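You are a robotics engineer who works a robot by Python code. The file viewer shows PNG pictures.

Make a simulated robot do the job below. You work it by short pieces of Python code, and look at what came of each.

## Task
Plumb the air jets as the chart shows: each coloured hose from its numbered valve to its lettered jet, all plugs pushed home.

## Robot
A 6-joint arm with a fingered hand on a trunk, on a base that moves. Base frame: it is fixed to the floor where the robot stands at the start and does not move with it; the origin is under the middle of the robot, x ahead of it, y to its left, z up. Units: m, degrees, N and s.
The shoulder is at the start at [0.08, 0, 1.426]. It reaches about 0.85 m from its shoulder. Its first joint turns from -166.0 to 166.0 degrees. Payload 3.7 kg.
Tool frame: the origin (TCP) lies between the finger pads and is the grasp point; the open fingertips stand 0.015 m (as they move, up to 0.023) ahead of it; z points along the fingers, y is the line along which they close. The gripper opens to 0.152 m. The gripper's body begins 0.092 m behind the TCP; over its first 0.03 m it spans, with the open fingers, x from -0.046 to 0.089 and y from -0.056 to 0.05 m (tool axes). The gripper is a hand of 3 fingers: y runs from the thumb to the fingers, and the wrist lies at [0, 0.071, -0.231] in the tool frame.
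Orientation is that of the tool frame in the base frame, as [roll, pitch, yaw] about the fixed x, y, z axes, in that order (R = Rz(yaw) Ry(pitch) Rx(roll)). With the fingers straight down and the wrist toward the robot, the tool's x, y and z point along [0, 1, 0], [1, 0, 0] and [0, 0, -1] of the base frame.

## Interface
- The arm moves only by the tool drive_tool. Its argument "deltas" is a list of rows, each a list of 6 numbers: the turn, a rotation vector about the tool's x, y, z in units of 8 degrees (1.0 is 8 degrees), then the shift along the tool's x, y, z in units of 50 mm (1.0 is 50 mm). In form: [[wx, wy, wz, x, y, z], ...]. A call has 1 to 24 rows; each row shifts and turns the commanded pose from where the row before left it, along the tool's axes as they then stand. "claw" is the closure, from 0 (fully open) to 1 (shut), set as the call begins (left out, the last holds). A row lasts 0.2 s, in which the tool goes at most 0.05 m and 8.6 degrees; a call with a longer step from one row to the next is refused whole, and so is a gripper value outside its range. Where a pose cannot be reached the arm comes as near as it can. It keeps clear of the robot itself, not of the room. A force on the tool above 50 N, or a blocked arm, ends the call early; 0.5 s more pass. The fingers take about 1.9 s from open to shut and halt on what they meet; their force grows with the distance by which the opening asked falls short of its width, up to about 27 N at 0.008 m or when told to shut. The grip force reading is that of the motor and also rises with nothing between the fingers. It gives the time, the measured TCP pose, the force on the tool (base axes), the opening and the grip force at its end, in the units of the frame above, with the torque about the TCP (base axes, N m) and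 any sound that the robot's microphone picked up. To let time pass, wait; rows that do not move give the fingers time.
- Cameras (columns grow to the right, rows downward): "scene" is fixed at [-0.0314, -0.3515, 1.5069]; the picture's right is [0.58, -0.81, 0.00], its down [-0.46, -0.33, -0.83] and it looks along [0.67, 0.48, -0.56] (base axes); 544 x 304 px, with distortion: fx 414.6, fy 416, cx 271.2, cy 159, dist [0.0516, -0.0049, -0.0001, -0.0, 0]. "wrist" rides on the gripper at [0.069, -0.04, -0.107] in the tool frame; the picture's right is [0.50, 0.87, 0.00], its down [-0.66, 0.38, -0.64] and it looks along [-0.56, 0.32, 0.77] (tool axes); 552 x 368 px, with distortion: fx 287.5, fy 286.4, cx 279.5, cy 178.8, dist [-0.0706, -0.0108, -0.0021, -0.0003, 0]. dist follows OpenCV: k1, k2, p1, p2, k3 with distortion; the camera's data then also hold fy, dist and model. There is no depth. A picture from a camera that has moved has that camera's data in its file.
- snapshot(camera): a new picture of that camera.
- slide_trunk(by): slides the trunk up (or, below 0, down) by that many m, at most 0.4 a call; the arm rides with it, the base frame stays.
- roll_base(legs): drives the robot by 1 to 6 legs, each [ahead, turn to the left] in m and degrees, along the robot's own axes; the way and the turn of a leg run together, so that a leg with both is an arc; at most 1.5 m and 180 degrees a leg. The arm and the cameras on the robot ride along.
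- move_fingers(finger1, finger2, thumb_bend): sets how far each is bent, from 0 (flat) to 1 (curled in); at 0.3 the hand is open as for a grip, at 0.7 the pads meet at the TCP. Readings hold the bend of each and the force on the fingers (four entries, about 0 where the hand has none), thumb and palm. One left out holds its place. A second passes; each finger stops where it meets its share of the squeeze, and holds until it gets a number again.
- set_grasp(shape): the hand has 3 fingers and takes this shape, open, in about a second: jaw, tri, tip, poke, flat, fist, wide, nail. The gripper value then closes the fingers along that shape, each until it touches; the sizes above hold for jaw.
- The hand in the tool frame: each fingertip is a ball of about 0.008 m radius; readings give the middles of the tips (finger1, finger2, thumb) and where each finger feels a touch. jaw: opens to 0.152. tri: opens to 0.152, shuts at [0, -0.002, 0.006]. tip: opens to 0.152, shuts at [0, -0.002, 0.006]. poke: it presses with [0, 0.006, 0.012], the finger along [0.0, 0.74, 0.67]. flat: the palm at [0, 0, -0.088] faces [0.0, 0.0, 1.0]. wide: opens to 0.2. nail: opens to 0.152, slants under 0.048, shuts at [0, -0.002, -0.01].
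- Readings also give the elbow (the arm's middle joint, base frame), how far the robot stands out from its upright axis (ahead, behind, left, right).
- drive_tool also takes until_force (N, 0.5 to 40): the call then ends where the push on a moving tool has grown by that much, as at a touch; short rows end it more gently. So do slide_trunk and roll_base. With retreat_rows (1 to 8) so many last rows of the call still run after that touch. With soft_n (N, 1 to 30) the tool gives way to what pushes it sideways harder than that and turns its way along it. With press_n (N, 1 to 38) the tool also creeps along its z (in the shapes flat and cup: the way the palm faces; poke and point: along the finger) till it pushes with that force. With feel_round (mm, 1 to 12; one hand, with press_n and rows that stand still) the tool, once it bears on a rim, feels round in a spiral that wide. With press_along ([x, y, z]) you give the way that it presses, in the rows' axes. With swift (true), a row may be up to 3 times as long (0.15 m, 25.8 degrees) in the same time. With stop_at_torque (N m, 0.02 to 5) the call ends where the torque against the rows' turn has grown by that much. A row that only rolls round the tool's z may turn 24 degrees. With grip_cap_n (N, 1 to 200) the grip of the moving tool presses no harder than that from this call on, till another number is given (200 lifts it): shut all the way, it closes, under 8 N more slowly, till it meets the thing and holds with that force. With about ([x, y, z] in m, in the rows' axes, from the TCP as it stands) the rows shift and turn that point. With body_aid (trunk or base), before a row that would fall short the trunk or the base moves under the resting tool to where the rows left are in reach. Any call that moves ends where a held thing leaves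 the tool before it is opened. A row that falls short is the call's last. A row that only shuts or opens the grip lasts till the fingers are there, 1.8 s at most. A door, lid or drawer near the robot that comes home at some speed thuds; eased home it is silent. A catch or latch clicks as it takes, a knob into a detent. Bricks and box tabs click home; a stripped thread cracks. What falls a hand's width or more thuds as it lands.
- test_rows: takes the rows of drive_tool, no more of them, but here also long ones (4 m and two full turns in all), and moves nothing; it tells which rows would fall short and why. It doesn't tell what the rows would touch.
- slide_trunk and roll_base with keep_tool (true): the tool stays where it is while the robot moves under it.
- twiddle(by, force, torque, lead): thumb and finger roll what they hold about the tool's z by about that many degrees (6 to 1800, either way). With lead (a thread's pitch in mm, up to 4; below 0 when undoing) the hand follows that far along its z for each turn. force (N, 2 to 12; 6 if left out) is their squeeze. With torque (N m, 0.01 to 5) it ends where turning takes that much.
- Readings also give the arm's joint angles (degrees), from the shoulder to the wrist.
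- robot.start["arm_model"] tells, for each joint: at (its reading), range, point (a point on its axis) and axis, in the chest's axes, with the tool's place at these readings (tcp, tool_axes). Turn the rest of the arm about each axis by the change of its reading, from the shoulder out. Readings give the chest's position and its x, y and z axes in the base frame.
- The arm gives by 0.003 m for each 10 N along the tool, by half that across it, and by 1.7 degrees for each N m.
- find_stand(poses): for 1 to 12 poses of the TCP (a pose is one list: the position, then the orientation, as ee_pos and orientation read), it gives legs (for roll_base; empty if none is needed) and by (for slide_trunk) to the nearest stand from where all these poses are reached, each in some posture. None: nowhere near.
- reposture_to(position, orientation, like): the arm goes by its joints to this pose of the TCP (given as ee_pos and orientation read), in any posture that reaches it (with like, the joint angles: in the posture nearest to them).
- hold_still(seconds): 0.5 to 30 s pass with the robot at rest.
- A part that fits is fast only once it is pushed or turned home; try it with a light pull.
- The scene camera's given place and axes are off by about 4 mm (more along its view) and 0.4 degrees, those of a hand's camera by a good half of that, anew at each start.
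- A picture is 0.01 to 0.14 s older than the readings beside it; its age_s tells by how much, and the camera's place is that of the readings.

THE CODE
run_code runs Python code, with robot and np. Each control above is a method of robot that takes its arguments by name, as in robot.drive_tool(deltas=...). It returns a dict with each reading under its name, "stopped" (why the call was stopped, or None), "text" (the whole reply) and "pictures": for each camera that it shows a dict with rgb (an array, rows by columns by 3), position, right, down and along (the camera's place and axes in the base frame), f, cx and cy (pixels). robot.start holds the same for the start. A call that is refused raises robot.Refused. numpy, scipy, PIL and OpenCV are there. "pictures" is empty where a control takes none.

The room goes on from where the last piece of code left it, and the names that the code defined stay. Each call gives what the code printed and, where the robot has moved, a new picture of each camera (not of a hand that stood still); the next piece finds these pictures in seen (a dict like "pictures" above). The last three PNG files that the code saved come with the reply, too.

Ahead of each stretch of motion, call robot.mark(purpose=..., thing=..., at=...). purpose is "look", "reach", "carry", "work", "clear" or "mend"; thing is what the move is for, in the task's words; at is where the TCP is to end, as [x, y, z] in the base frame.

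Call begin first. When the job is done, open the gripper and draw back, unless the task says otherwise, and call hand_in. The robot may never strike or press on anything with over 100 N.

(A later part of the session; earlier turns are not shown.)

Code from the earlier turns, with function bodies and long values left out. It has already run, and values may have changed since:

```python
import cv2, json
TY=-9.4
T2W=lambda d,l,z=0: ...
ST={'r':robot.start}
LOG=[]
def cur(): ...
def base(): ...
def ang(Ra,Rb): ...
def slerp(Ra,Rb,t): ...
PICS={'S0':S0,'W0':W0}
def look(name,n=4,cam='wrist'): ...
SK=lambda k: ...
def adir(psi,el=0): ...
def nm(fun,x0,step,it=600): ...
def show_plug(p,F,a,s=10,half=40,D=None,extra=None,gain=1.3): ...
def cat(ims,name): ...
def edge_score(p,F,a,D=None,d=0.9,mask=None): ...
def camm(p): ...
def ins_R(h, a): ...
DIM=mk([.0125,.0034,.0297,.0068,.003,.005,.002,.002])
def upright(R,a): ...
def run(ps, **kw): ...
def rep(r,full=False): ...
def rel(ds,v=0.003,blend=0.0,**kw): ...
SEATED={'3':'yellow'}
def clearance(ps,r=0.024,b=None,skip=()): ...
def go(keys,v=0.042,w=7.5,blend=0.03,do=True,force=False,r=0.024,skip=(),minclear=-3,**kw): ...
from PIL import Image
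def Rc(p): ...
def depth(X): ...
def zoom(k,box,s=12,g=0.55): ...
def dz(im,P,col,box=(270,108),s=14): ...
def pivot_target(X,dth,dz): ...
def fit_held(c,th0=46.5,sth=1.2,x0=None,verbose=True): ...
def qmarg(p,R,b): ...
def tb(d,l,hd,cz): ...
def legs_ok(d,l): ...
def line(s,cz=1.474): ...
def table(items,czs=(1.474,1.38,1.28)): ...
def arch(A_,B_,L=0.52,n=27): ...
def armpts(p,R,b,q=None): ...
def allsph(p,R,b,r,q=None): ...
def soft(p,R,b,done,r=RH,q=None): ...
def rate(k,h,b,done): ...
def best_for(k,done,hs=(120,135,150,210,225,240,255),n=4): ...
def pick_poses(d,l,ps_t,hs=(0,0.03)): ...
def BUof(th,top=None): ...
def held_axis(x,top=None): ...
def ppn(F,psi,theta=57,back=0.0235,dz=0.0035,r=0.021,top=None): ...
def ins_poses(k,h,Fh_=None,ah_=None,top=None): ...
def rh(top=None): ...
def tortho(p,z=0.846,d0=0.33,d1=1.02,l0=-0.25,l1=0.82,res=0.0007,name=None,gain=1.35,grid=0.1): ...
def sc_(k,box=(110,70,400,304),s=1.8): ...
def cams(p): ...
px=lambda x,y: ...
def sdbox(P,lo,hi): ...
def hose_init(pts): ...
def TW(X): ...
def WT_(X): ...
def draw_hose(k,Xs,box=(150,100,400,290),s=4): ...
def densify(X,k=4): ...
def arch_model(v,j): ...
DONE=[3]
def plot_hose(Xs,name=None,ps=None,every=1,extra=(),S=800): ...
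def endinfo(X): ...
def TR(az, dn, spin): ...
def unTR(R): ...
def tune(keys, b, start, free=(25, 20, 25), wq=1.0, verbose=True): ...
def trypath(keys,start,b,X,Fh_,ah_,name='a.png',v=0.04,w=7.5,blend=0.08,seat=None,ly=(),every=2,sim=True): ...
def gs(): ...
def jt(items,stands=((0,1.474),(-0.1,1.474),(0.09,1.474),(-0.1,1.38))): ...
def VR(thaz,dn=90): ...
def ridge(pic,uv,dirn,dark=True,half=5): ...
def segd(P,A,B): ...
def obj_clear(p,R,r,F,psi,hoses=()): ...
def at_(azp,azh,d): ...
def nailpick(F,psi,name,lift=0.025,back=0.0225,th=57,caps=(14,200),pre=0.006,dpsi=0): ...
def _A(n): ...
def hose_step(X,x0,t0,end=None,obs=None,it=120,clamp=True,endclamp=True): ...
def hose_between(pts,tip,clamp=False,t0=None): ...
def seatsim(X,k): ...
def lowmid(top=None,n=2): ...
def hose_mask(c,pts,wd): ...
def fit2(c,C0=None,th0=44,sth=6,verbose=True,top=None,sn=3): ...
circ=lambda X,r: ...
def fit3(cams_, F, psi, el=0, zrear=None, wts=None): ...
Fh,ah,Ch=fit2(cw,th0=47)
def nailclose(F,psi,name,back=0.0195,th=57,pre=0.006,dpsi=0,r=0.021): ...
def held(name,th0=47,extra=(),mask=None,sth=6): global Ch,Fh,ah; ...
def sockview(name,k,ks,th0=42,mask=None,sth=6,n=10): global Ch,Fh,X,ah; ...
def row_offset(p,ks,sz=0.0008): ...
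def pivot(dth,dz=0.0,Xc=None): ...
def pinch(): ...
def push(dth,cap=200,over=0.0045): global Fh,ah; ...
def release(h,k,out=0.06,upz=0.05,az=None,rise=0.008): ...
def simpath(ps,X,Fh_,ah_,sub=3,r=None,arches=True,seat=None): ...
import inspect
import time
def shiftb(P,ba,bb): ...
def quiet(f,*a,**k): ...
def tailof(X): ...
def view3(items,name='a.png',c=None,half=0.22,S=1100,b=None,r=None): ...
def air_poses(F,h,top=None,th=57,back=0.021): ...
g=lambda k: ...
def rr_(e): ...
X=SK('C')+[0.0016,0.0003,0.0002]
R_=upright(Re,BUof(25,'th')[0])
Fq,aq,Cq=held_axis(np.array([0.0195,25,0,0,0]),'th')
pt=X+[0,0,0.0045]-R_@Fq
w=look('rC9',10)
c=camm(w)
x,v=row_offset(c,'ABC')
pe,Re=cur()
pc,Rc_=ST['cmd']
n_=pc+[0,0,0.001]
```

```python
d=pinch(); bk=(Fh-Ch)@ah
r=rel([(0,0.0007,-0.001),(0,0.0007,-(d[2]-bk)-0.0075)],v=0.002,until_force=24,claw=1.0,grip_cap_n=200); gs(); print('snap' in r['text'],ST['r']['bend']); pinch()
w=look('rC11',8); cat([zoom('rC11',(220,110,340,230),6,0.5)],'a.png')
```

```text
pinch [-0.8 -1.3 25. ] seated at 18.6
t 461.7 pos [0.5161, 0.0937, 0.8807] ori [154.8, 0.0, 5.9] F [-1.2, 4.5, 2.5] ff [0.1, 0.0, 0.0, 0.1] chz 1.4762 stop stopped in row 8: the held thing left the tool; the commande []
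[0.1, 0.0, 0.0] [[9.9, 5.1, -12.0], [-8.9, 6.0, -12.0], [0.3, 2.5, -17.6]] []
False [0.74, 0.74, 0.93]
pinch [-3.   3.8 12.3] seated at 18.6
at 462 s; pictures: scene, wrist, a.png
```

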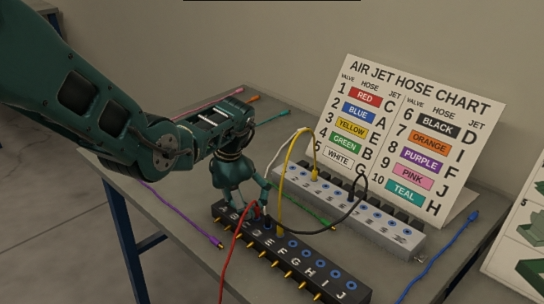

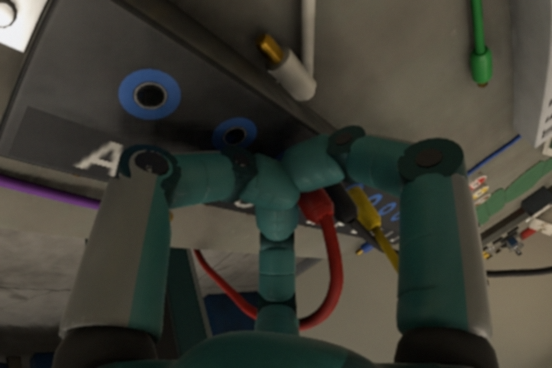

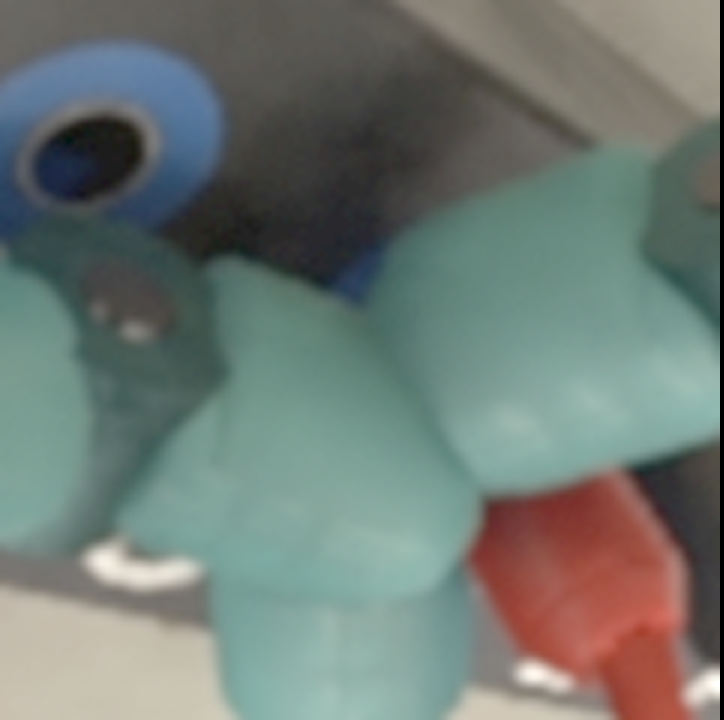

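```python
CC=np.array([0,-0.0005,-0.004])
def cgrip(F,h,th,back=0.0195,top=None,off=0.0):
    a_=BUof(th,top or ST['top'])[0]; R_=ins_R(h+TY,a_); b_=np.array([0,0,1.])-a_*a_[2]; b_=-a_*np.array([1,1,0]); b_=b_/max(np.linalg.norm(b_),1e-9)
    Ft=CC+b_*off+a_*back; return F-R_@Ft,R_,Ft,a_
pe,Re=cur(); X=SK('C')+[0.0005,0.0004,0.0002]
pt,R_,Fq,aq=cgrip(X+[0,0,0.0055],105,15); print(np.round(WT_(pt-pe)*1e3,1),ang(R_,Re),clearance([(pt,R_),(pt-[0,0,0.007],R_)],0.02),soft(pt,R_,base(),DONE,0.02),qmarg(pt,R_,base()))
robot.mark(purpose='mend',thing='red hose, plug in jet C: grip afresh',at=[float(x) for x in pt])
ST['cmd']=(pe,Re); l_=adir(105+TY)
p1_=pe+l_*0.003+[0,0,0.003]
run([(pe,Re),(p1_,Re),(p1_+[0,0,0.003],Re),(p1_+[0,0,0.006],Re)],claw=0.84); gs()
go([(pt,R_)],v=0.006,w=4,r=0.022,until_force=3)
w=look('rC12',10); c=camm(w); x,v=row_offset(c,'ABC'); print(np.round(x*1e3,1)); pe,Re=cur()
cat([show_plug(c,pe+Re@Fq,Re@aq,s=6,half=60,gain=1.5,extra=[circ(SK('C')+x,0.0095)]),zoom('rC12',(220,110,340,230),6,0.5)],'a.png')
```

```text
[  3.5 -10.9  16.2] 10.204399158268611 {'jets': (10, 'th'), 'plugs': (13, 'f2')} (np.float64(-0.01720754469347338), 'f2', 6) (np.float64(27.862090361712177), array([ 33.1806,  28.4757,  57.1381,  24.9971, -87.1379,  85.7839]))
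t 463.0 pos [0.5166, 0.0942, 0.8892] ori [154.9, -0.1, 5.9] F [0.9, -0.1, -0.5] ff [0.1, 0.0, 0.0, 0.0] chz 1.4753 stop  []
[0.1, 0.0, 0.0] [[17.9, 9.8, -10.1], [-19.3, 11.1, -10.1], [0.0, -21.1, -10.3]] []
rows 4 margin 27 maxstep 4 minJ6 83 end [ 33.  28.  58.  25. -88.  86.] | every row is in reach | {'table': (39, 'th'), 'jets': (3, 'th'), 'plugs': (14, 'f2')}
t 464.3 pos [0.5192, 0.0798, 0.8964] ori [165.2, -0.1, 5.5] F [-0.6, 1.7, -0.3] ff [0.0, 0.1, 0.1, 0.1] chz 1.4753 stop  []
[ 1.2 -0.4  0.2]
at 465 s; pictures: scene, wrist, a.png
```

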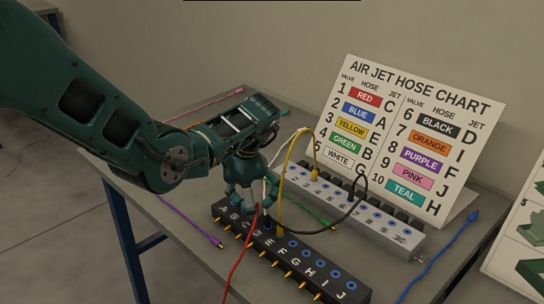

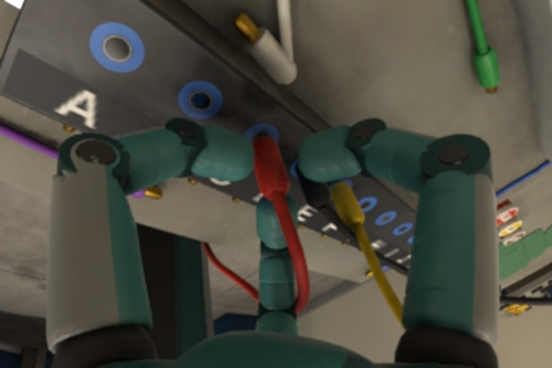

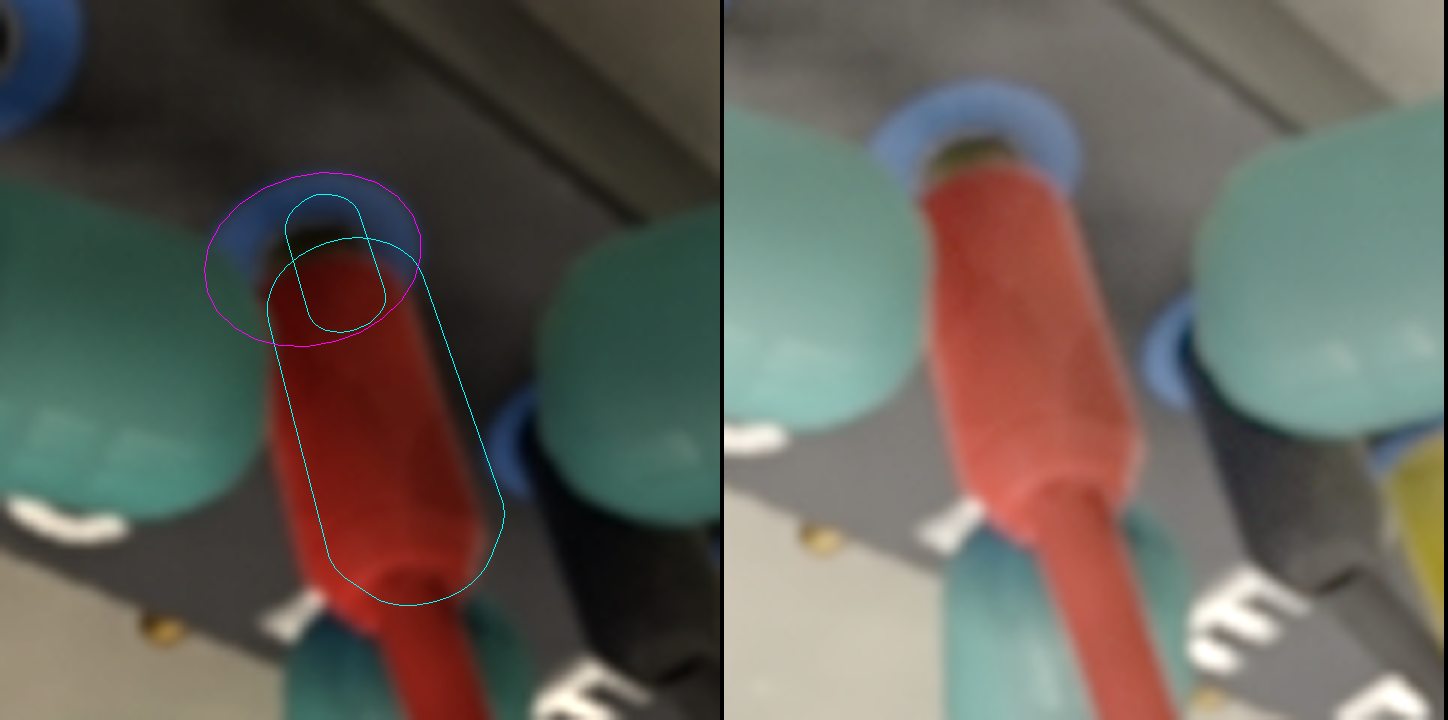

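```python
X=SK('C')+x; pe,Re=cur(); pc,Rc_=ST['cmd']; d=pe+Re@Fq-X; print(np.round(d*1e3,1))
robot.mark(purpose='work',thing='red hose, plug into jet C',at=[float(x_) for x_ in pe-[0,0,0.005]])
n_=pc+[-d[0],-d[1],0.0005]
run([(pc,Rc_),(n_,Rc_),(n_,Rc_),(n_,Rc_),(n_,Rc_)],claw=1.0,grip_cap_n=200); gs(); print(ST['r']['bend'])
w=look('rC13',10); c=camm(w); pe,Re=cur(); print(np.round((pe+Re@Fq-X)*1e3,1))
cat([show_plug(c,pe+Re@Fq,Re@aq,s=6,half=60,gain=1.5,extra=[circ(X,0.0095)]),zoom('rC13',(220,110,340,230),6,0.5)],'a.png')
```

```text
[ 0.7 -1.8  5. ]
t 465.8 pos [0.5182, 0.0823, 0.896] ori [165.3, -0.1, 5.6] F [0.4, 2.8, 0.0] ff [13.7, 16.4, 16.5, 0.1] chz 1.4753 stop  ['mean force: [-0.34, 0.85, 0.28]']
[13.7, 16.4, 16.5] [[9.6, 5.1, -10.9], [-12.6, 6.9, -9.7], [0.0, -13.7, -10.5]] [[5.0, 2.8, -9.7], [-7.9, 3.4, -10.2], [0.4, -9.4, -2.7]]
[0.74, 0.73, 0.59]
[-0.3  0.8  4.6]
at 466 s; pictures: scene, wrist, a.png
```

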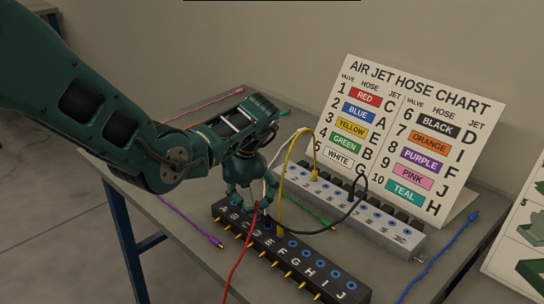

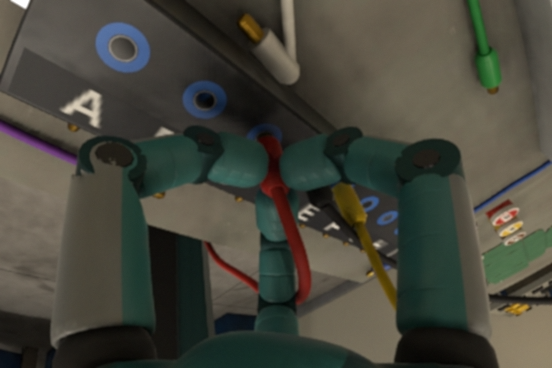

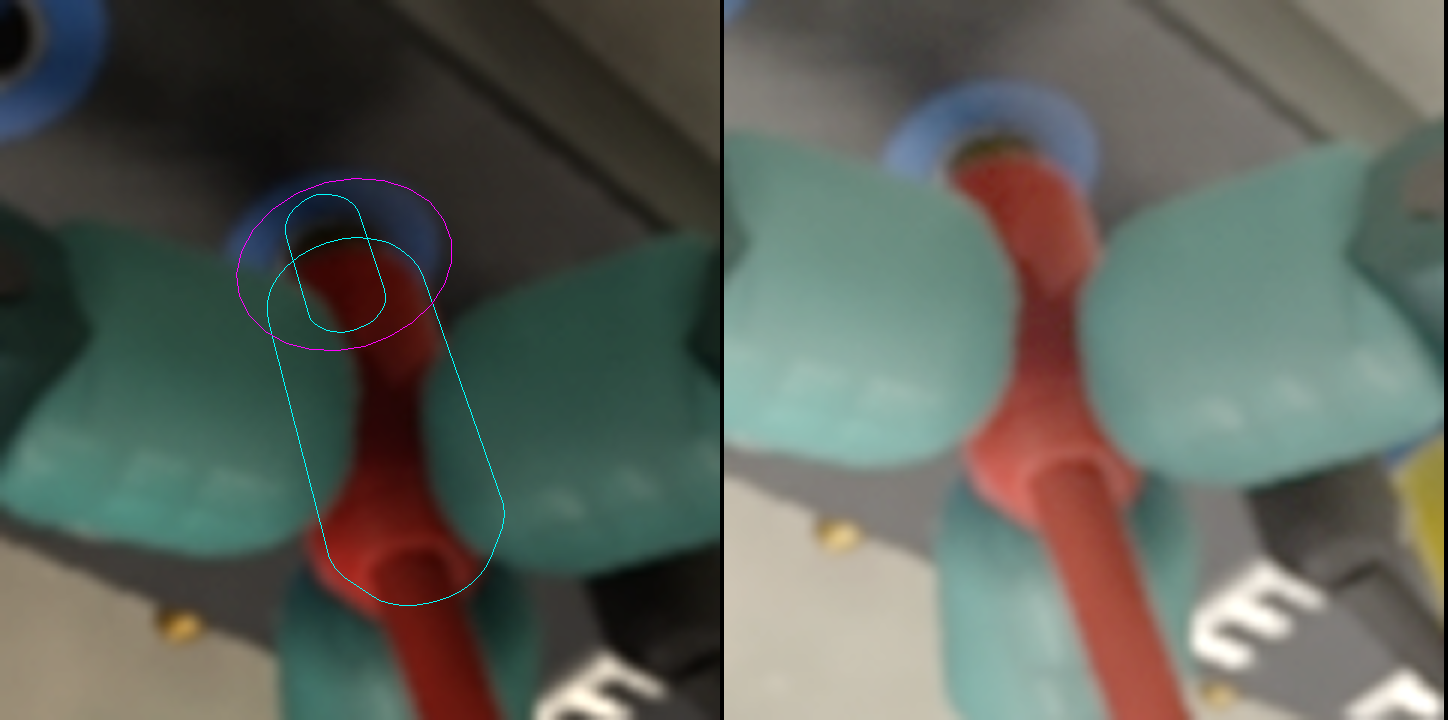

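```python
r=rel([(0,0,-0.0045-0.007)],v=0.002,until_force=22); gs(); print('snap' in r['text'],ST['r']['bend'])
w=look('rC14',8); pe,Re=cur(); print(np.round((pe+Re@Fq-X)*1e3,1)); cat([zoom('rC14',(220,110,340,230),6,0.5)],'a.png')
```

```text
t 467.3 pos [0.5183, 0.0843, 0.8941] ori [165.5, -0.4, 5.4] F [-2.7, 1.5, 18.6] ff [24.2, 27.7, 28.7, 0.0] chz 1.4754 stop  []
[24.2, 27.7, 28.7] [[10.3, 6.1, -10.9], [-12.1, 7.5, -11.3], [-0.2, -12.6, -11.1]] [[4.4, 3.7, -7.6], [-6.6, 4.6, -7.7], [0.0, -8.5, -3.2]]
False [0.74, 0.73, 0.59]
[-0.1  2.8  2.7]
at 467 s; pictures: scene, wrist, a.png
```

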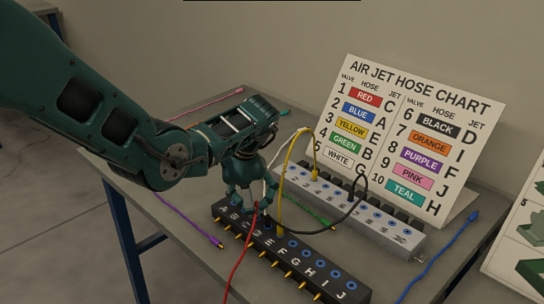

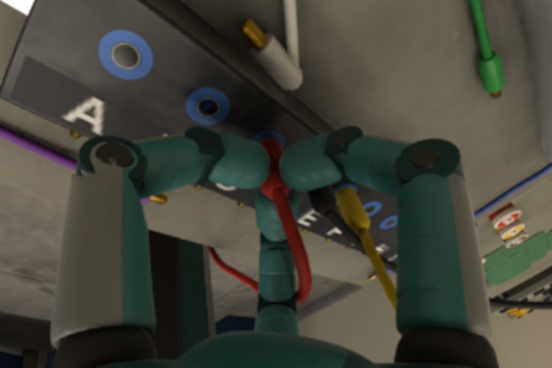

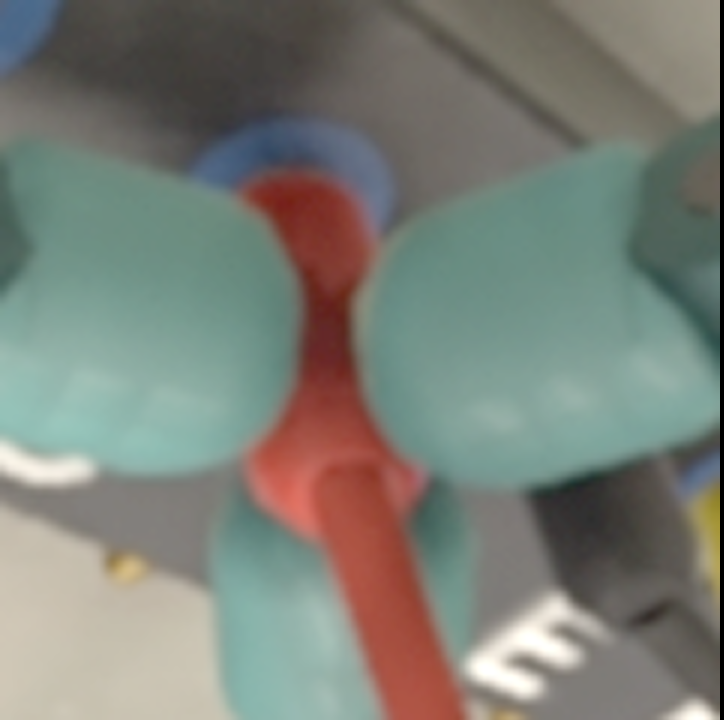

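```python
r=rel([(0.0002,-0.0018,-0.001),(0.0002,-0.002,-0.004)],v=0.0015,until_force=12); gs(); print('snap' in r['text'],ST['r']['bend'])
w=look('rC15',8); pe,Re=cur(); print(np.round((pe+Re@Fq-X)*1e3,1)); cat([zoom('rC15',(220,110,340,230),6,0.5)],'a.png')
```

```text
t 469.1 pos [0.5194, 0.0833, 0.8897] ori [165.6, -0.3, 5.6] F [-3.1, 4.1, 17.4] ff [24.2, 27.5, 31.5, 0.1] chz 1.4747 stop  ['heard: snap']
[24.2, 27.5, 31.5] [[10.3, 6.1, -10.9], [-12.1, 7.5, -11.3], [-0.2, -12.6, -11.1]] [[4.6, 2.6, -9.6], [-6.5, 3.8, -7.7], [-0.3, -7.9, -3.6]]
True [0.74, 0.73, 0.59]
[ 0.9  1.9 -1.7]
at 469 s; pictures: scene, wrist, a.png
```

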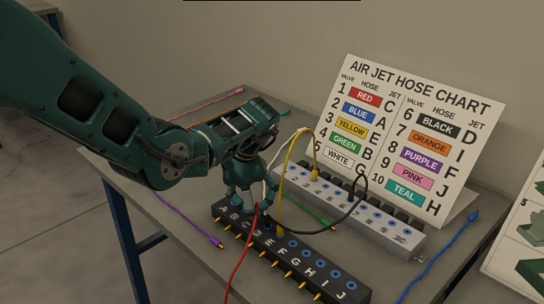

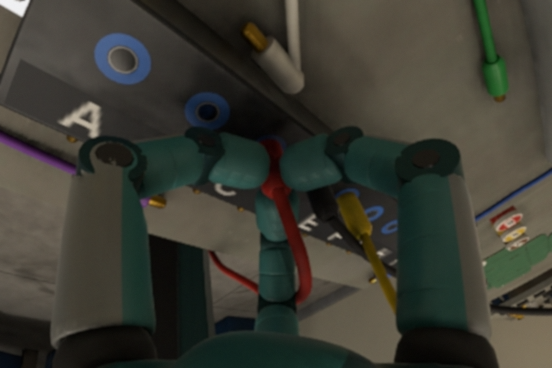

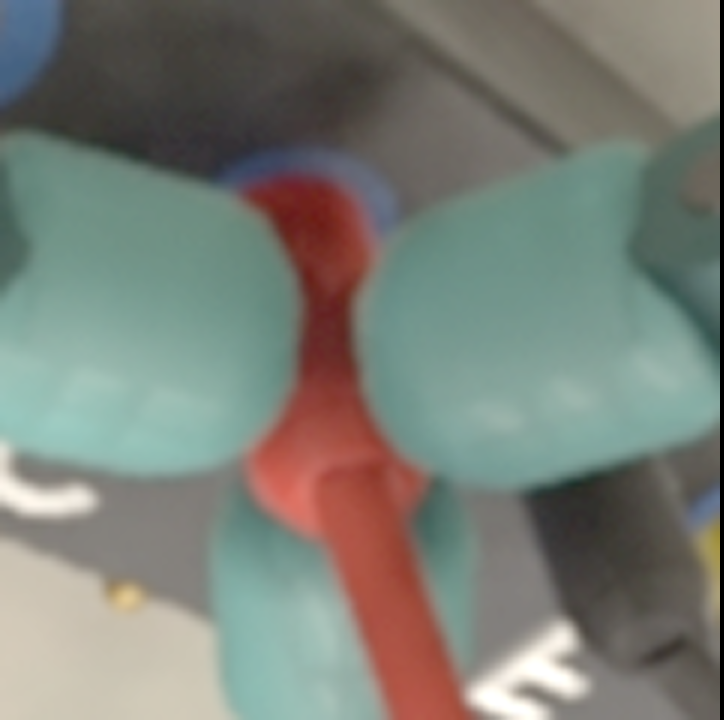

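```python
SEATED['C']='red'
b=base(); print(b)
for cz in (1.25,1.20,1.15):
    b_=(b[0],b[1],b[2],cz)
    for h in (110,120,130,140):
        pk=cgrip(T2W(0.32,0.16,0.585),h,33,0.014)[:2]; so=(pk[0]+adir(h+TY)*0.07+[0,0,0.01],pk[1])
        m1,q1=qmarg(*pk,b_); m2,q2=qmarg(*so,b_)
        print(cz,h,round(m1),None if q1 is None else np.round(q1),round(m2),clearance([pk,so],0.025,b_),clearance([(so[0]+[0,0,z_],so[1]) for z_ in np.arange(0,0.3,0.02)],0.025,b))
```

```text
(0.0003, 0.003, np.float64(36.20177896317413), 1.4747)
1.25 110 19 [ 12.   1.  79.   7. -78. 102.] 24 {'table': (-5, 'wrist')} {'table': (-14, 'f1')}
1.25 120 17 [ 12.  -1.  81.   7. -80.  92.] 19 {'table': (5, 'wrist')} {'table': (0, 'f1')}
1.25 130 15 [ 12.  -3.  83.   7. -81.  83.] 14 {'table': (14, 'wrist')} {'table': (14, 'f1')}
1.25 140 13 [ 12.  -5.  85.   7. -82.  72.] 10 {'table': (22, 'wrist')} {'table': (29, 'f1')}
1.2 110 17 [ 12.  -1.  92.   7. -89. 103.] 22 {'table': (-5, 'wrist')} {'table': (-14, 'f1')}
1.2 120 15 [ 12.  -3.  94.   7. -91.  94.] 17 {'table': (5, 'wrist')} {'table': (0, 'f1')}
1.2 130 13 [ 12.  -5.  96.   7. -92.  84.] 13 {'table': (14, 'wrist')} {'table': (14, 'f1')}
1.2 140 11 [ 12.  -7.  98.   7. -93.  73.] 8 {'table': (22, 'wrist')} {'table': (29, 'f1')}
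1.15 110 15 [  12.   -1.  103.    7. -100.  105.] 15 {'table': (-5, 'wrist')} {'table': (-14, 'f1')}
1.15 120 13 [  12.   -3.  105.    7. -102.   95.] 13 {'table': (5, 'wrist')} {'table': (0, 'f1')}
1.15 130 12 [  12.   -5.  107.    7. -103.   85.] 12 {'table': (14, 'wrist')} {'table': (14, 'f1')}
1.15 140 10 [  12.   -7.  109.    7. -104.   75.] 8 {'table': (22, 'wrist')} {'table': (29, 'f1')}
at 469 s; pictures: none, as the robot has not moved
```

```python
pk=cgrip(T2W(0.32,0.16,0.585),135,33,0.014)[:2]
so=T2W(0.262,0.235,0.885)
pe,Re=cur(); pc,Rc0=ST['cmd']; base_=pe+[0,0,0.0008]; d=adir(105+TY)
robot.mark(purpose='clear',thing='red hose, plug in jet C',at=[float(x) for x in base_+d*0.08+[0,0,0.05]])
run([(pc,Rc0),(base_,Rc0)]+[(base_+[0,0,0.005*u],Rc0) for u in (0.1,0.5,1)],claw=0.79,grip_cap_n=200); gs()
keys=[(base_+d*0.03+[0,0,0.012],Rc0),(base_+d*0.085+[0,0,0.04],Rc0)]
go(keys,v=0.02,r=0.026,skip=('C',),blend=0.015,minclear=-6,until_force=6)
robot.mark(purpose='reach',thing='red hose, hanging second plug',at=[float(x) for x in pk[0]])
go([(T2W(0.36,0.27,0.94),slerp(Rc0,pk[1],0.6)),(T2W(0.275,0.245,0.925),pk[1]),(so,pk[1])],r=0.026,blend=0.04)
look('rH0s',4,'scene'); look('rH0',4)
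Image.fromarray(cv2.resize(np.clip(PICS['rH0s']['rgb']*1.2,0,255).astype(np.uint8),None,fx=2.5,fy=2.5,interpolation=cv2.INTER_CUBIC)).save('b.png')
Image.fromarray(cv2.resize(np.clip(PICS['rH0']['rgb']*1.3,0,255).astype(np.uint8),None,fx=2,fy=2,interpolation=cv2.INTER_CUBIC)).save('a.png')
```

```text
t 470.5 pos [0.5205, 0.0812, 0.8949] ori [165.1, -0.2, 5.5] F [-0.1, 1.9, -1.6] ff [0.0, 0.0, 0.0, 0.0] chz 1.4745 stop  []
[0.0, 0.0, 0.0] [[21.5, 13.4, -9.5], [-24.7, 14.4, -10.2], [0.5, -24.8, -9.5]] []
rows 6 margin 26 maxstep 3 minJ6 87 end [ 22.  29.  64.  25. -89.  99.] | every row is in reach | {'jets': (16, 'th'), 'plugs': (23, 'f2')}
t 474.6 pos [0.5125, 0.1655, 0.9294] ori [165.2, -0.2, 5.6] F [-0.6, -0.5, -0.4] ff [0.0, 0.0, 0.1, 0.0] chz 1.4745 stop  []
rows 8 margin 13 maxstep 10 minJ6 89 end [ -9.  -4.  99.   7. -93. 100.] | every row is in reach | {}
t 476.6 pos [0.2971, 0.1873, 0.8831] ori [147.1, -0.2, 35.6] F [-0.4, 0.2, 0.6] ff [0.1, 0.1, 0.0, 0.1] chz 1.4745 stop  []
at 477 s; pictures: scene, wrist, b.png, a.png
```

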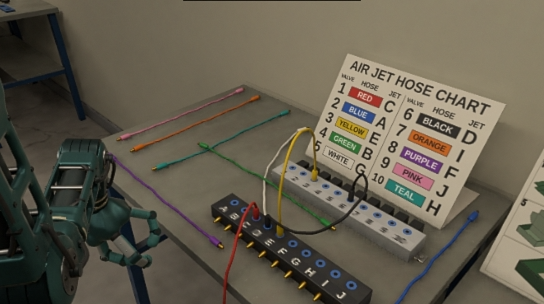

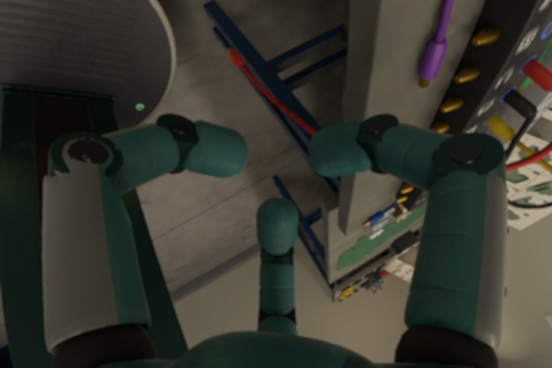

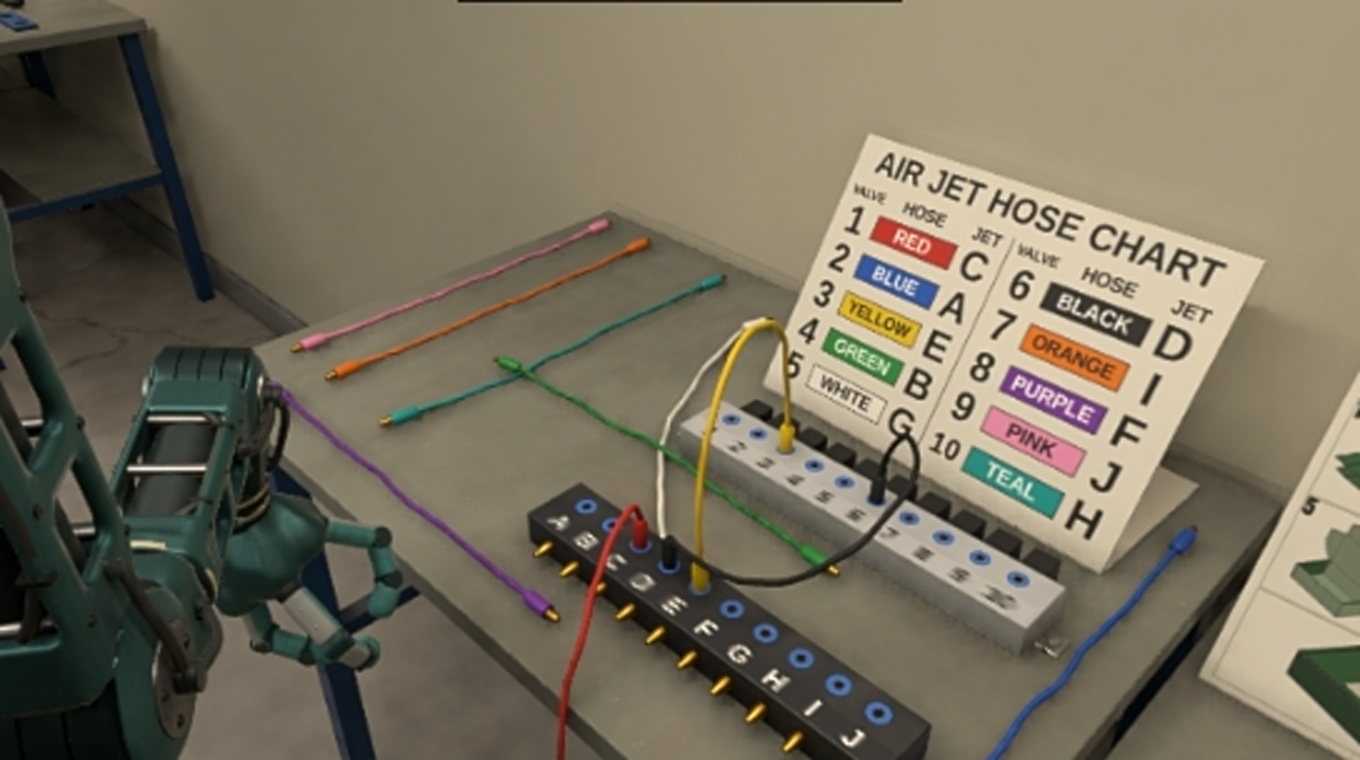

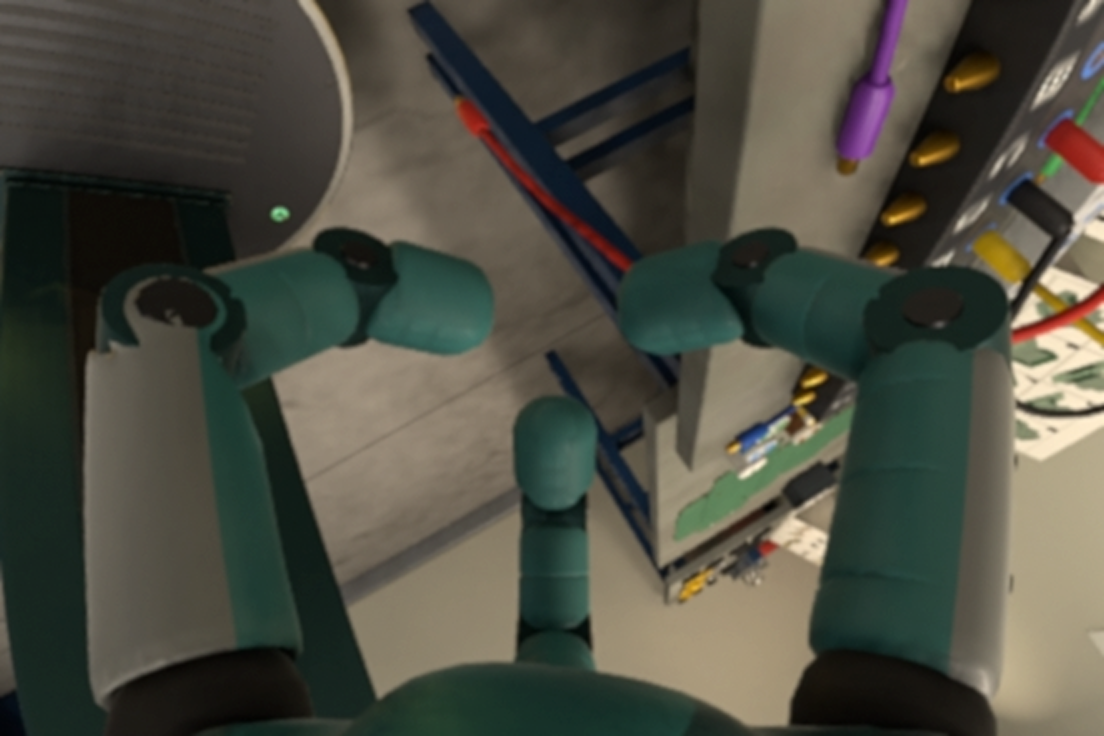

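```python
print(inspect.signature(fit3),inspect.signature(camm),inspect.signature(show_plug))
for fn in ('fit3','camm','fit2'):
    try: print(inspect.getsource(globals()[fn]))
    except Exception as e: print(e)
print(DIM)
rep(robot.slide_trunk(by=-0.255)); ST['cmd']=cur(); print(WT_(cur()[0]))
ims=[]
for i in range(4):
    w=look('rH1_%d'%i,1); ims.append(np.clip(w['rgb']*1.4,0,255).astype(np.uint8)); time.sleep(0.17)
Image.fromarray(np.vstack([np.hstack(ims[:2]),np.hstack(ims[2:])])).resize((1656,1104),Image.BICUBIC).save('a.png')
```

```text
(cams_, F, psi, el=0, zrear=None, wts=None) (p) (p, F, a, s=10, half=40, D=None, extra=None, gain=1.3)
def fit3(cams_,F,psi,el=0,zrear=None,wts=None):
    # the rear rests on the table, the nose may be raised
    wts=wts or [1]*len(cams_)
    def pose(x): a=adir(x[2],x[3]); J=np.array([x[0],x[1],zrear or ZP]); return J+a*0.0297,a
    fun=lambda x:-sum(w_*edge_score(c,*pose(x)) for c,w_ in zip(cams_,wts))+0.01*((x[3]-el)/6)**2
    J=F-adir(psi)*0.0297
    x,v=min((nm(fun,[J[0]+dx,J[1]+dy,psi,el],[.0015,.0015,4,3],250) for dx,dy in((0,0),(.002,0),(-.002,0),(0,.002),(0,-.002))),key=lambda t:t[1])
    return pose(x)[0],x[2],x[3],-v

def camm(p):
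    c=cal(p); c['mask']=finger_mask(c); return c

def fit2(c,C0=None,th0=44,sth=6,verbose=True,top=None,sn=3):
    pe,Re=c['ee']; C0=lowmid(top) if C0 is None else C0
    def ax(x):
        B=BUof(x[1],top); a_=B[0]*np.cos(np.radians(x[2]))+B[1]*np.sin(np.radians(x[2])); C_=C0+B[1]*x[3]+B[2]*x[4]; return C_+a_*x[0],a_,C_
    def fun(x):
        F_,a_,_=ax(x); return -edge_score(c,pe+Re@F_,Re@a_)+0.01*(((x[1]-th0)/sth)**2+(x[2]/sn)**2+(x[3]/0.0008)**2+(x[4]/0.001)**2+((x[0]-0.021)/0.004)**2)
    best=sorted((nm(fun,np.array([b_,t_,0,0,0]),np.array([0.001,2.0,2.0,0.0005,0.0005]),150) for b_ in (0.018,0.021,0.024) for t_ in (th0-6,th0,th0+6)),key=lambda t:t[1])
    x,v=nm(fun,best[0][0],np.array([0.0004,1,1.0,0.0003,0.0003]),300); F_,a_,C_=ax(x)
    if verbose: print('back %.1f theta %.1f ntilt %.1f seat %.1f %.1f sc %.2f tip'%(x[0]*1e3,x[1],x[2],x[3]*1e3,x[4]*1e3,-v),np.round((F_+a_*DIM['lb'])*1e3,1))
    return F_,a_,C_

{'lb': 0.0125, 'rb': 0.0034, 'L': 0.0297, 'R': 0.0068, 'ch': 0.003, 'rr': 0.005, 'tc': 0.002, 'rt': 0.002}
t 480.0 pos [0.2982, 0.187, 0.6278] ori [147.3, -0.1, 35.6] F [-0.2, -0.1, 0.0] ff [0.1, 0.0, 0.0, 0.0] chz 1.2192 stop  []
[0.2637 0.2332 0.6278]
at 480 s; pictures: scene, wrist, a.png
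```

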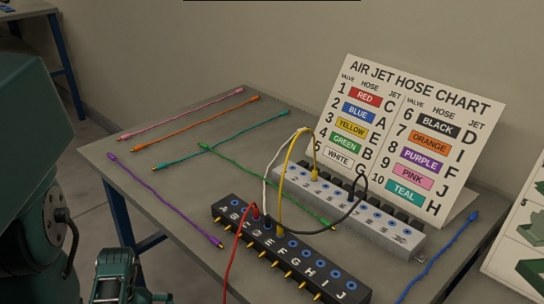

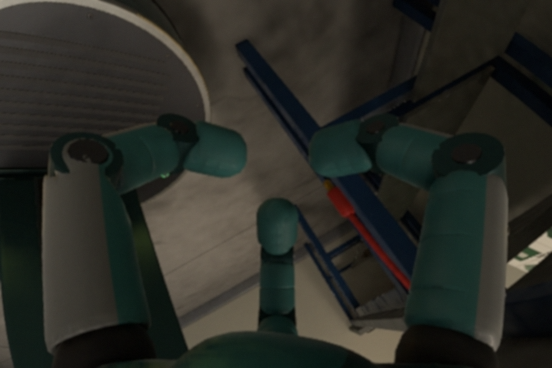

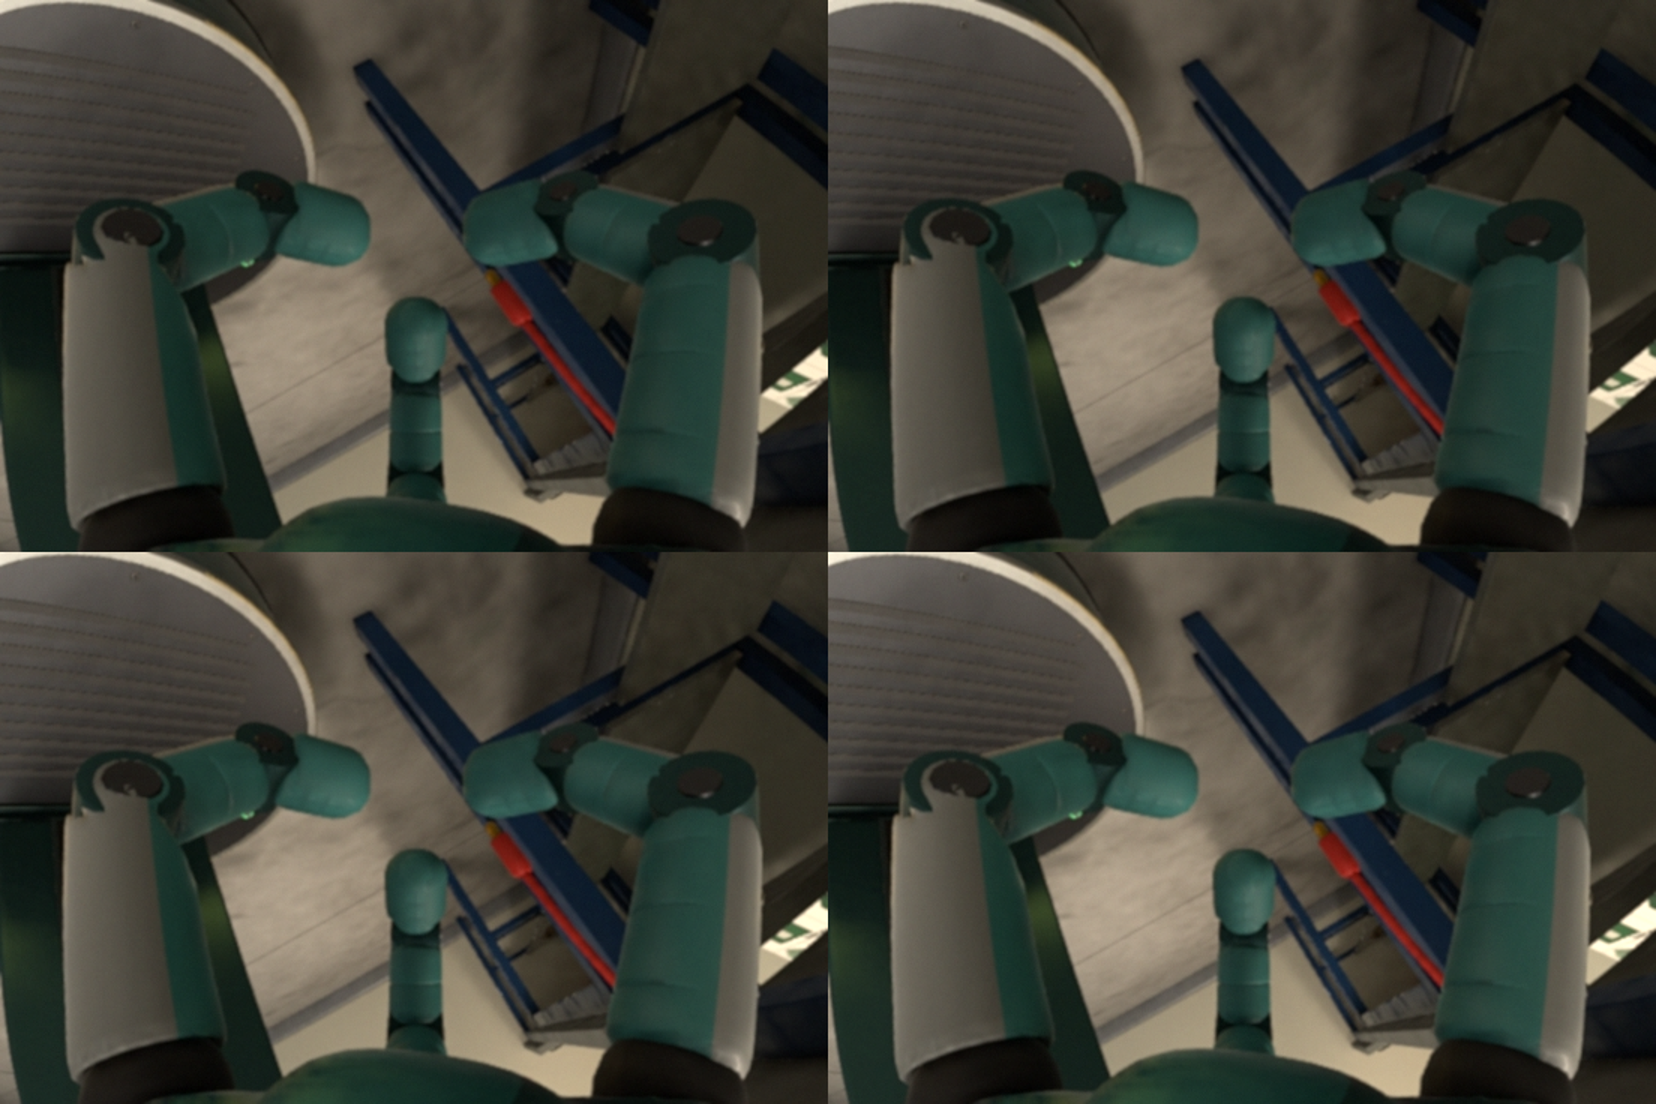

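```python
def rayof(c,uv):
    n=cv2.undistortPoints(np.array([[uv]],float),np.array([[c['f'],0,c['cx']],[0,c['fy'],c['cy']],[0,0,1.]]),np.array(c['dist'],float))[0,0]
    d=Rc(c)@np.array([n[0],n[1],1.]); return np.array(c['position']),d/np.linalg.norm(d)
def tri(cs,uvs):
    A=np.zeros((3,3)); b_=np.zeros(3)
    for c,uv in zip(cs,uvs):
        o,d=rayof(c,uv); M=np.eye(3)-np.outer(d,d); A+=M; b_+=M@o
    return np.linalg.solve(A,b_)
def fit_air(cs,F0,a0=np.array([0,0,-1.]),wts=None,sp=0.01,sa=0.15):
    wts=wts or [1]*len(cs)
    def pose(x): a_=a0+[x[3],x[4],0]; a_/=np.linalg.norm(a_); return x[:3]+a_*0.015,a_
    M0=F0-a0*0.015
    fun=lambda x:-sum(w_*edge_score(c,*pose(x)) for c,w_ in zip(cs,wts))+0.01*((x[3]/sa)**2+(x[4]/sa)**2+(((x[:3]-M0)/sp)**2).sum())
    rs=sorted((nm(fun,np.r_[M0+d_,0,0],np.array([.0015,.0015,.0015,.05,.05]),300) for d_ in np.vstack([np.zeros(3),np.eye(3)*0.002,-np.eye(3)*0.002])),key=lambda t:t[1])
    x,v=nm(fun,rs[0][0],np.array([.0005,.0005,.0005,.02,.02]),300); F_,a_=pose(x)
    print('F',np.round(WT_(F_),4),'axis',np.round(WT_(a_),2),'sc',[round(edge_score(c,F_,a_),2) for c in cs]); return F_,a_
look('rH1',8); c0,c1=camm(PICS['rH0']),camm(PICS['rH1'])
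M=tri([c0,c1],[(236,58.5),(341.5,203)]); print(WT_(M))
Fa,aa=fit_air([c0,c1],M-[0,0,0.015])
cat([show_plug(c,Fa,aa,s=8,half=35,gain=1.7) for c in (c0,c1)],'a.png')
```

```text
[0.3157 0.0883 0.6134]
F [0.3161 0.0863 0.5972] axis [-0.    0.02 -1.  ] sc [np.float64(2.12), np.float64(2.3)]
at 480 s; pictures: a.png
```

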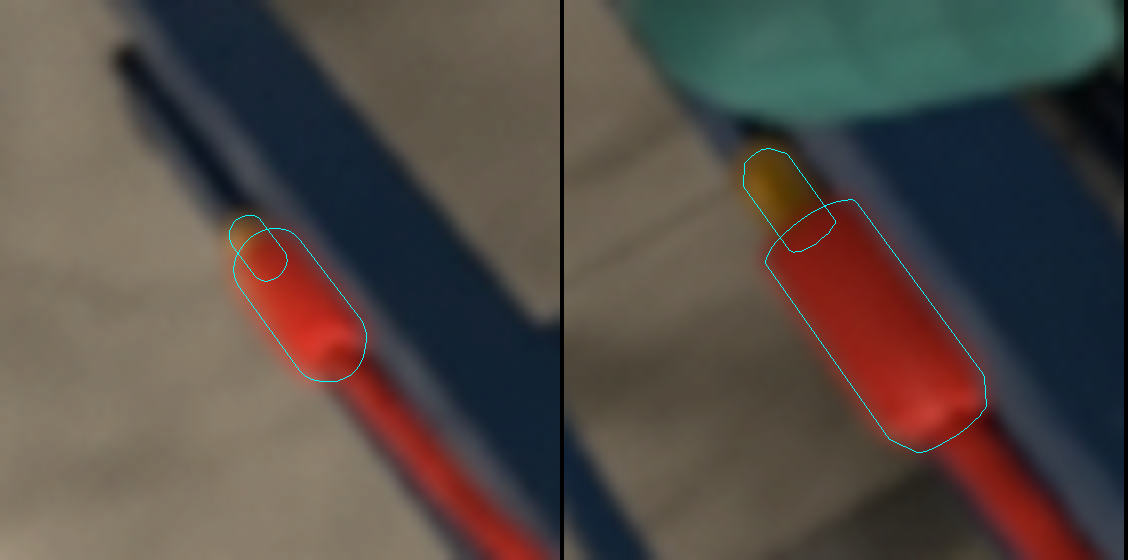

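```python
b=base()
for h in (115,125,135,145):
    pk=cgrip(Fa,h,33,0.0145)[:2]; so=(pk[0]+adir(h+TY)*0.035,pk[1]); m1,q1=qmarg(*pk,b); m2,q2=qmarg(*so,b)
    print(h,round(m1),np.round(q1),round(m2),clearance([pk,so],0.026,b))
h=125; pk=cgrip(Fa,h,33,0.0145); so=(pk[0]+adir(h+TY)*0.035,pk[1])
go([(so[0]+adir(h+TY)*0.03+[0,0,0.004],so[1]),so],v=0.03,r=0.026,blend=0.02)
look('rH2',6); c2=camm(PICS['rH2']); Fa,aa=fit_air([c1,c2],Fa)
F2,a2=fit_air([c2],Fa,sp=0.005)
cat([show_plug(c,Fa,aa,s=7,half=45,gain=1.7) for c in (c1,c2)],'a.png')
```

```text
115 9 [ 25.  -9.  98.   7. -90.  85.] 8 {'table': (4, 'wrist')}
125 7 [ 26. -10. 100.   7. -91.  75.] 5 {'table': (13, 'wrist')}
135 5 [ 27. -12. 102.   6. -93.  64.] 2 {'table': (22, 'wrist')}
145 4 [ 28. -14. 103.   6. -93.  52.] 0 {'table': (29, 'wrist')}
rows 6 margin 23 maxstep 6 minJ6 90 end [ 17. -12. 101.   7. -90.  83.] | every row is in reach | {'table': (34, 'wrist')}
t 481.5 pos [0.3129, 0.0632, 0.6075] ori [147.1, -0.1, 25.8] F [0.0, -0.7, 0.5] ff [0.0, 0.1, 0.0, 0.0] chz 1.2213 stop  []
F [0.318  0.0794 0.5933] axis [-0.01  0.1  -0.99] sc [np.float64(2.3), np.float64(2.21)]
F [0.3179 0.0803 0.5937] axis [-0.02  0.06 -1.  ] sc [np.float64(2.21)]
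at 482 s; pictures: scene, wrist, a.png
```

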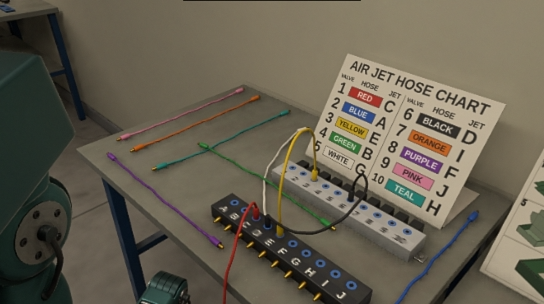

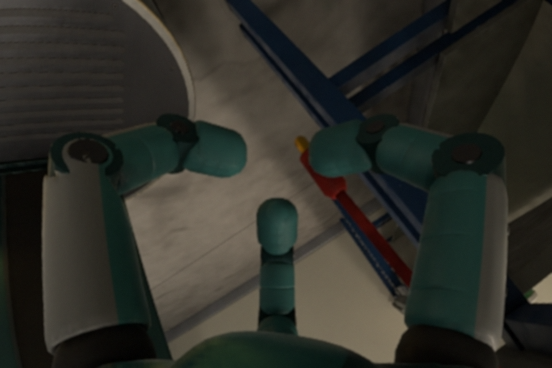

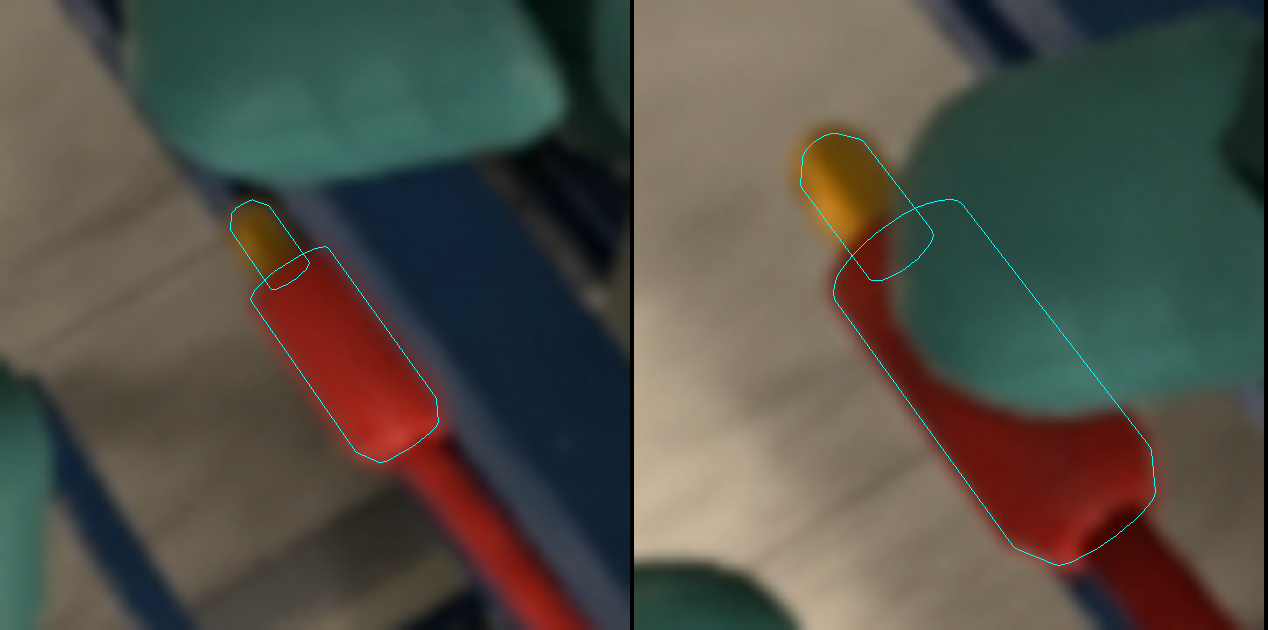

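```python
Fa,aa=fit_air([c0,c1,c2],Fa,wts=[0.4,1,1])
pk=cgrip(Fa,h,33,0.0145); go([pk[:2]],v=0.012,r=0.026)
look('rH3',6); c3=camm(PICS['rH3']); F3,a3=fit_air([c3],Fa,sp=0.005); Fb,ab=fit_air([c2,c3],Fa)
pe,Re=cur()
for F_,a_ in ((F3,a3),(Fb,ab)):
    Ft=Re.T@(F_-pe); at=Re.T@a_; s_=(CC-Ft)@at; print('back %.1f'%(-s_*1e3),'off',np.round((Ft+at*s_-CC)*1e3,1),np.round(at,2))
cat([show_plug(c3,F3,a3,s=6,half=55,gain=1.7),show_plug(c3,pe+Re@pk[2],Re@pk[3],s=6,half=55,gain=1.7)],'a.png')
```

```text
F [0.3179 0.08   0.5936] axis [-0.01  0.08 -1.  ] sc [np.float64(2.05), np.float64(2.3), np.float64(2.21)]
rows 5 margin 25 maxstep 3 minJ6 90 end [ 28. -10.  99.   7. -90.  73.] | every row is in reach | {'table': (12, 'wrist')}
t 482.8 pos [0.3278, 0.025, 0.6065] ori [146.9, -0.1, 25.9] F [-0.2, -0.5, -1.0] ff [0.1, 0.0, 0.1, 0.1] chz 1.2213 stop  []
F [0.3168 0.0815 0.5952] axis [-0.    0.07 -1.  ] sc [np.float64(2.36)]
F [0.3172 0.0834 0.5961] axis [-0.    0.03 -1.  ] sc [np.float64(1.94), np.float64(2.24)]
back 14.4 off [-0.7 -0.6 -0.4] [ 0.04 -0.59  0.8 ]
back 13.6 off [ 1.1 -2.  -1.4] [ 0.01 -0.57  0.82]
at 483 s; pictures: scene, wrist, a.png
```

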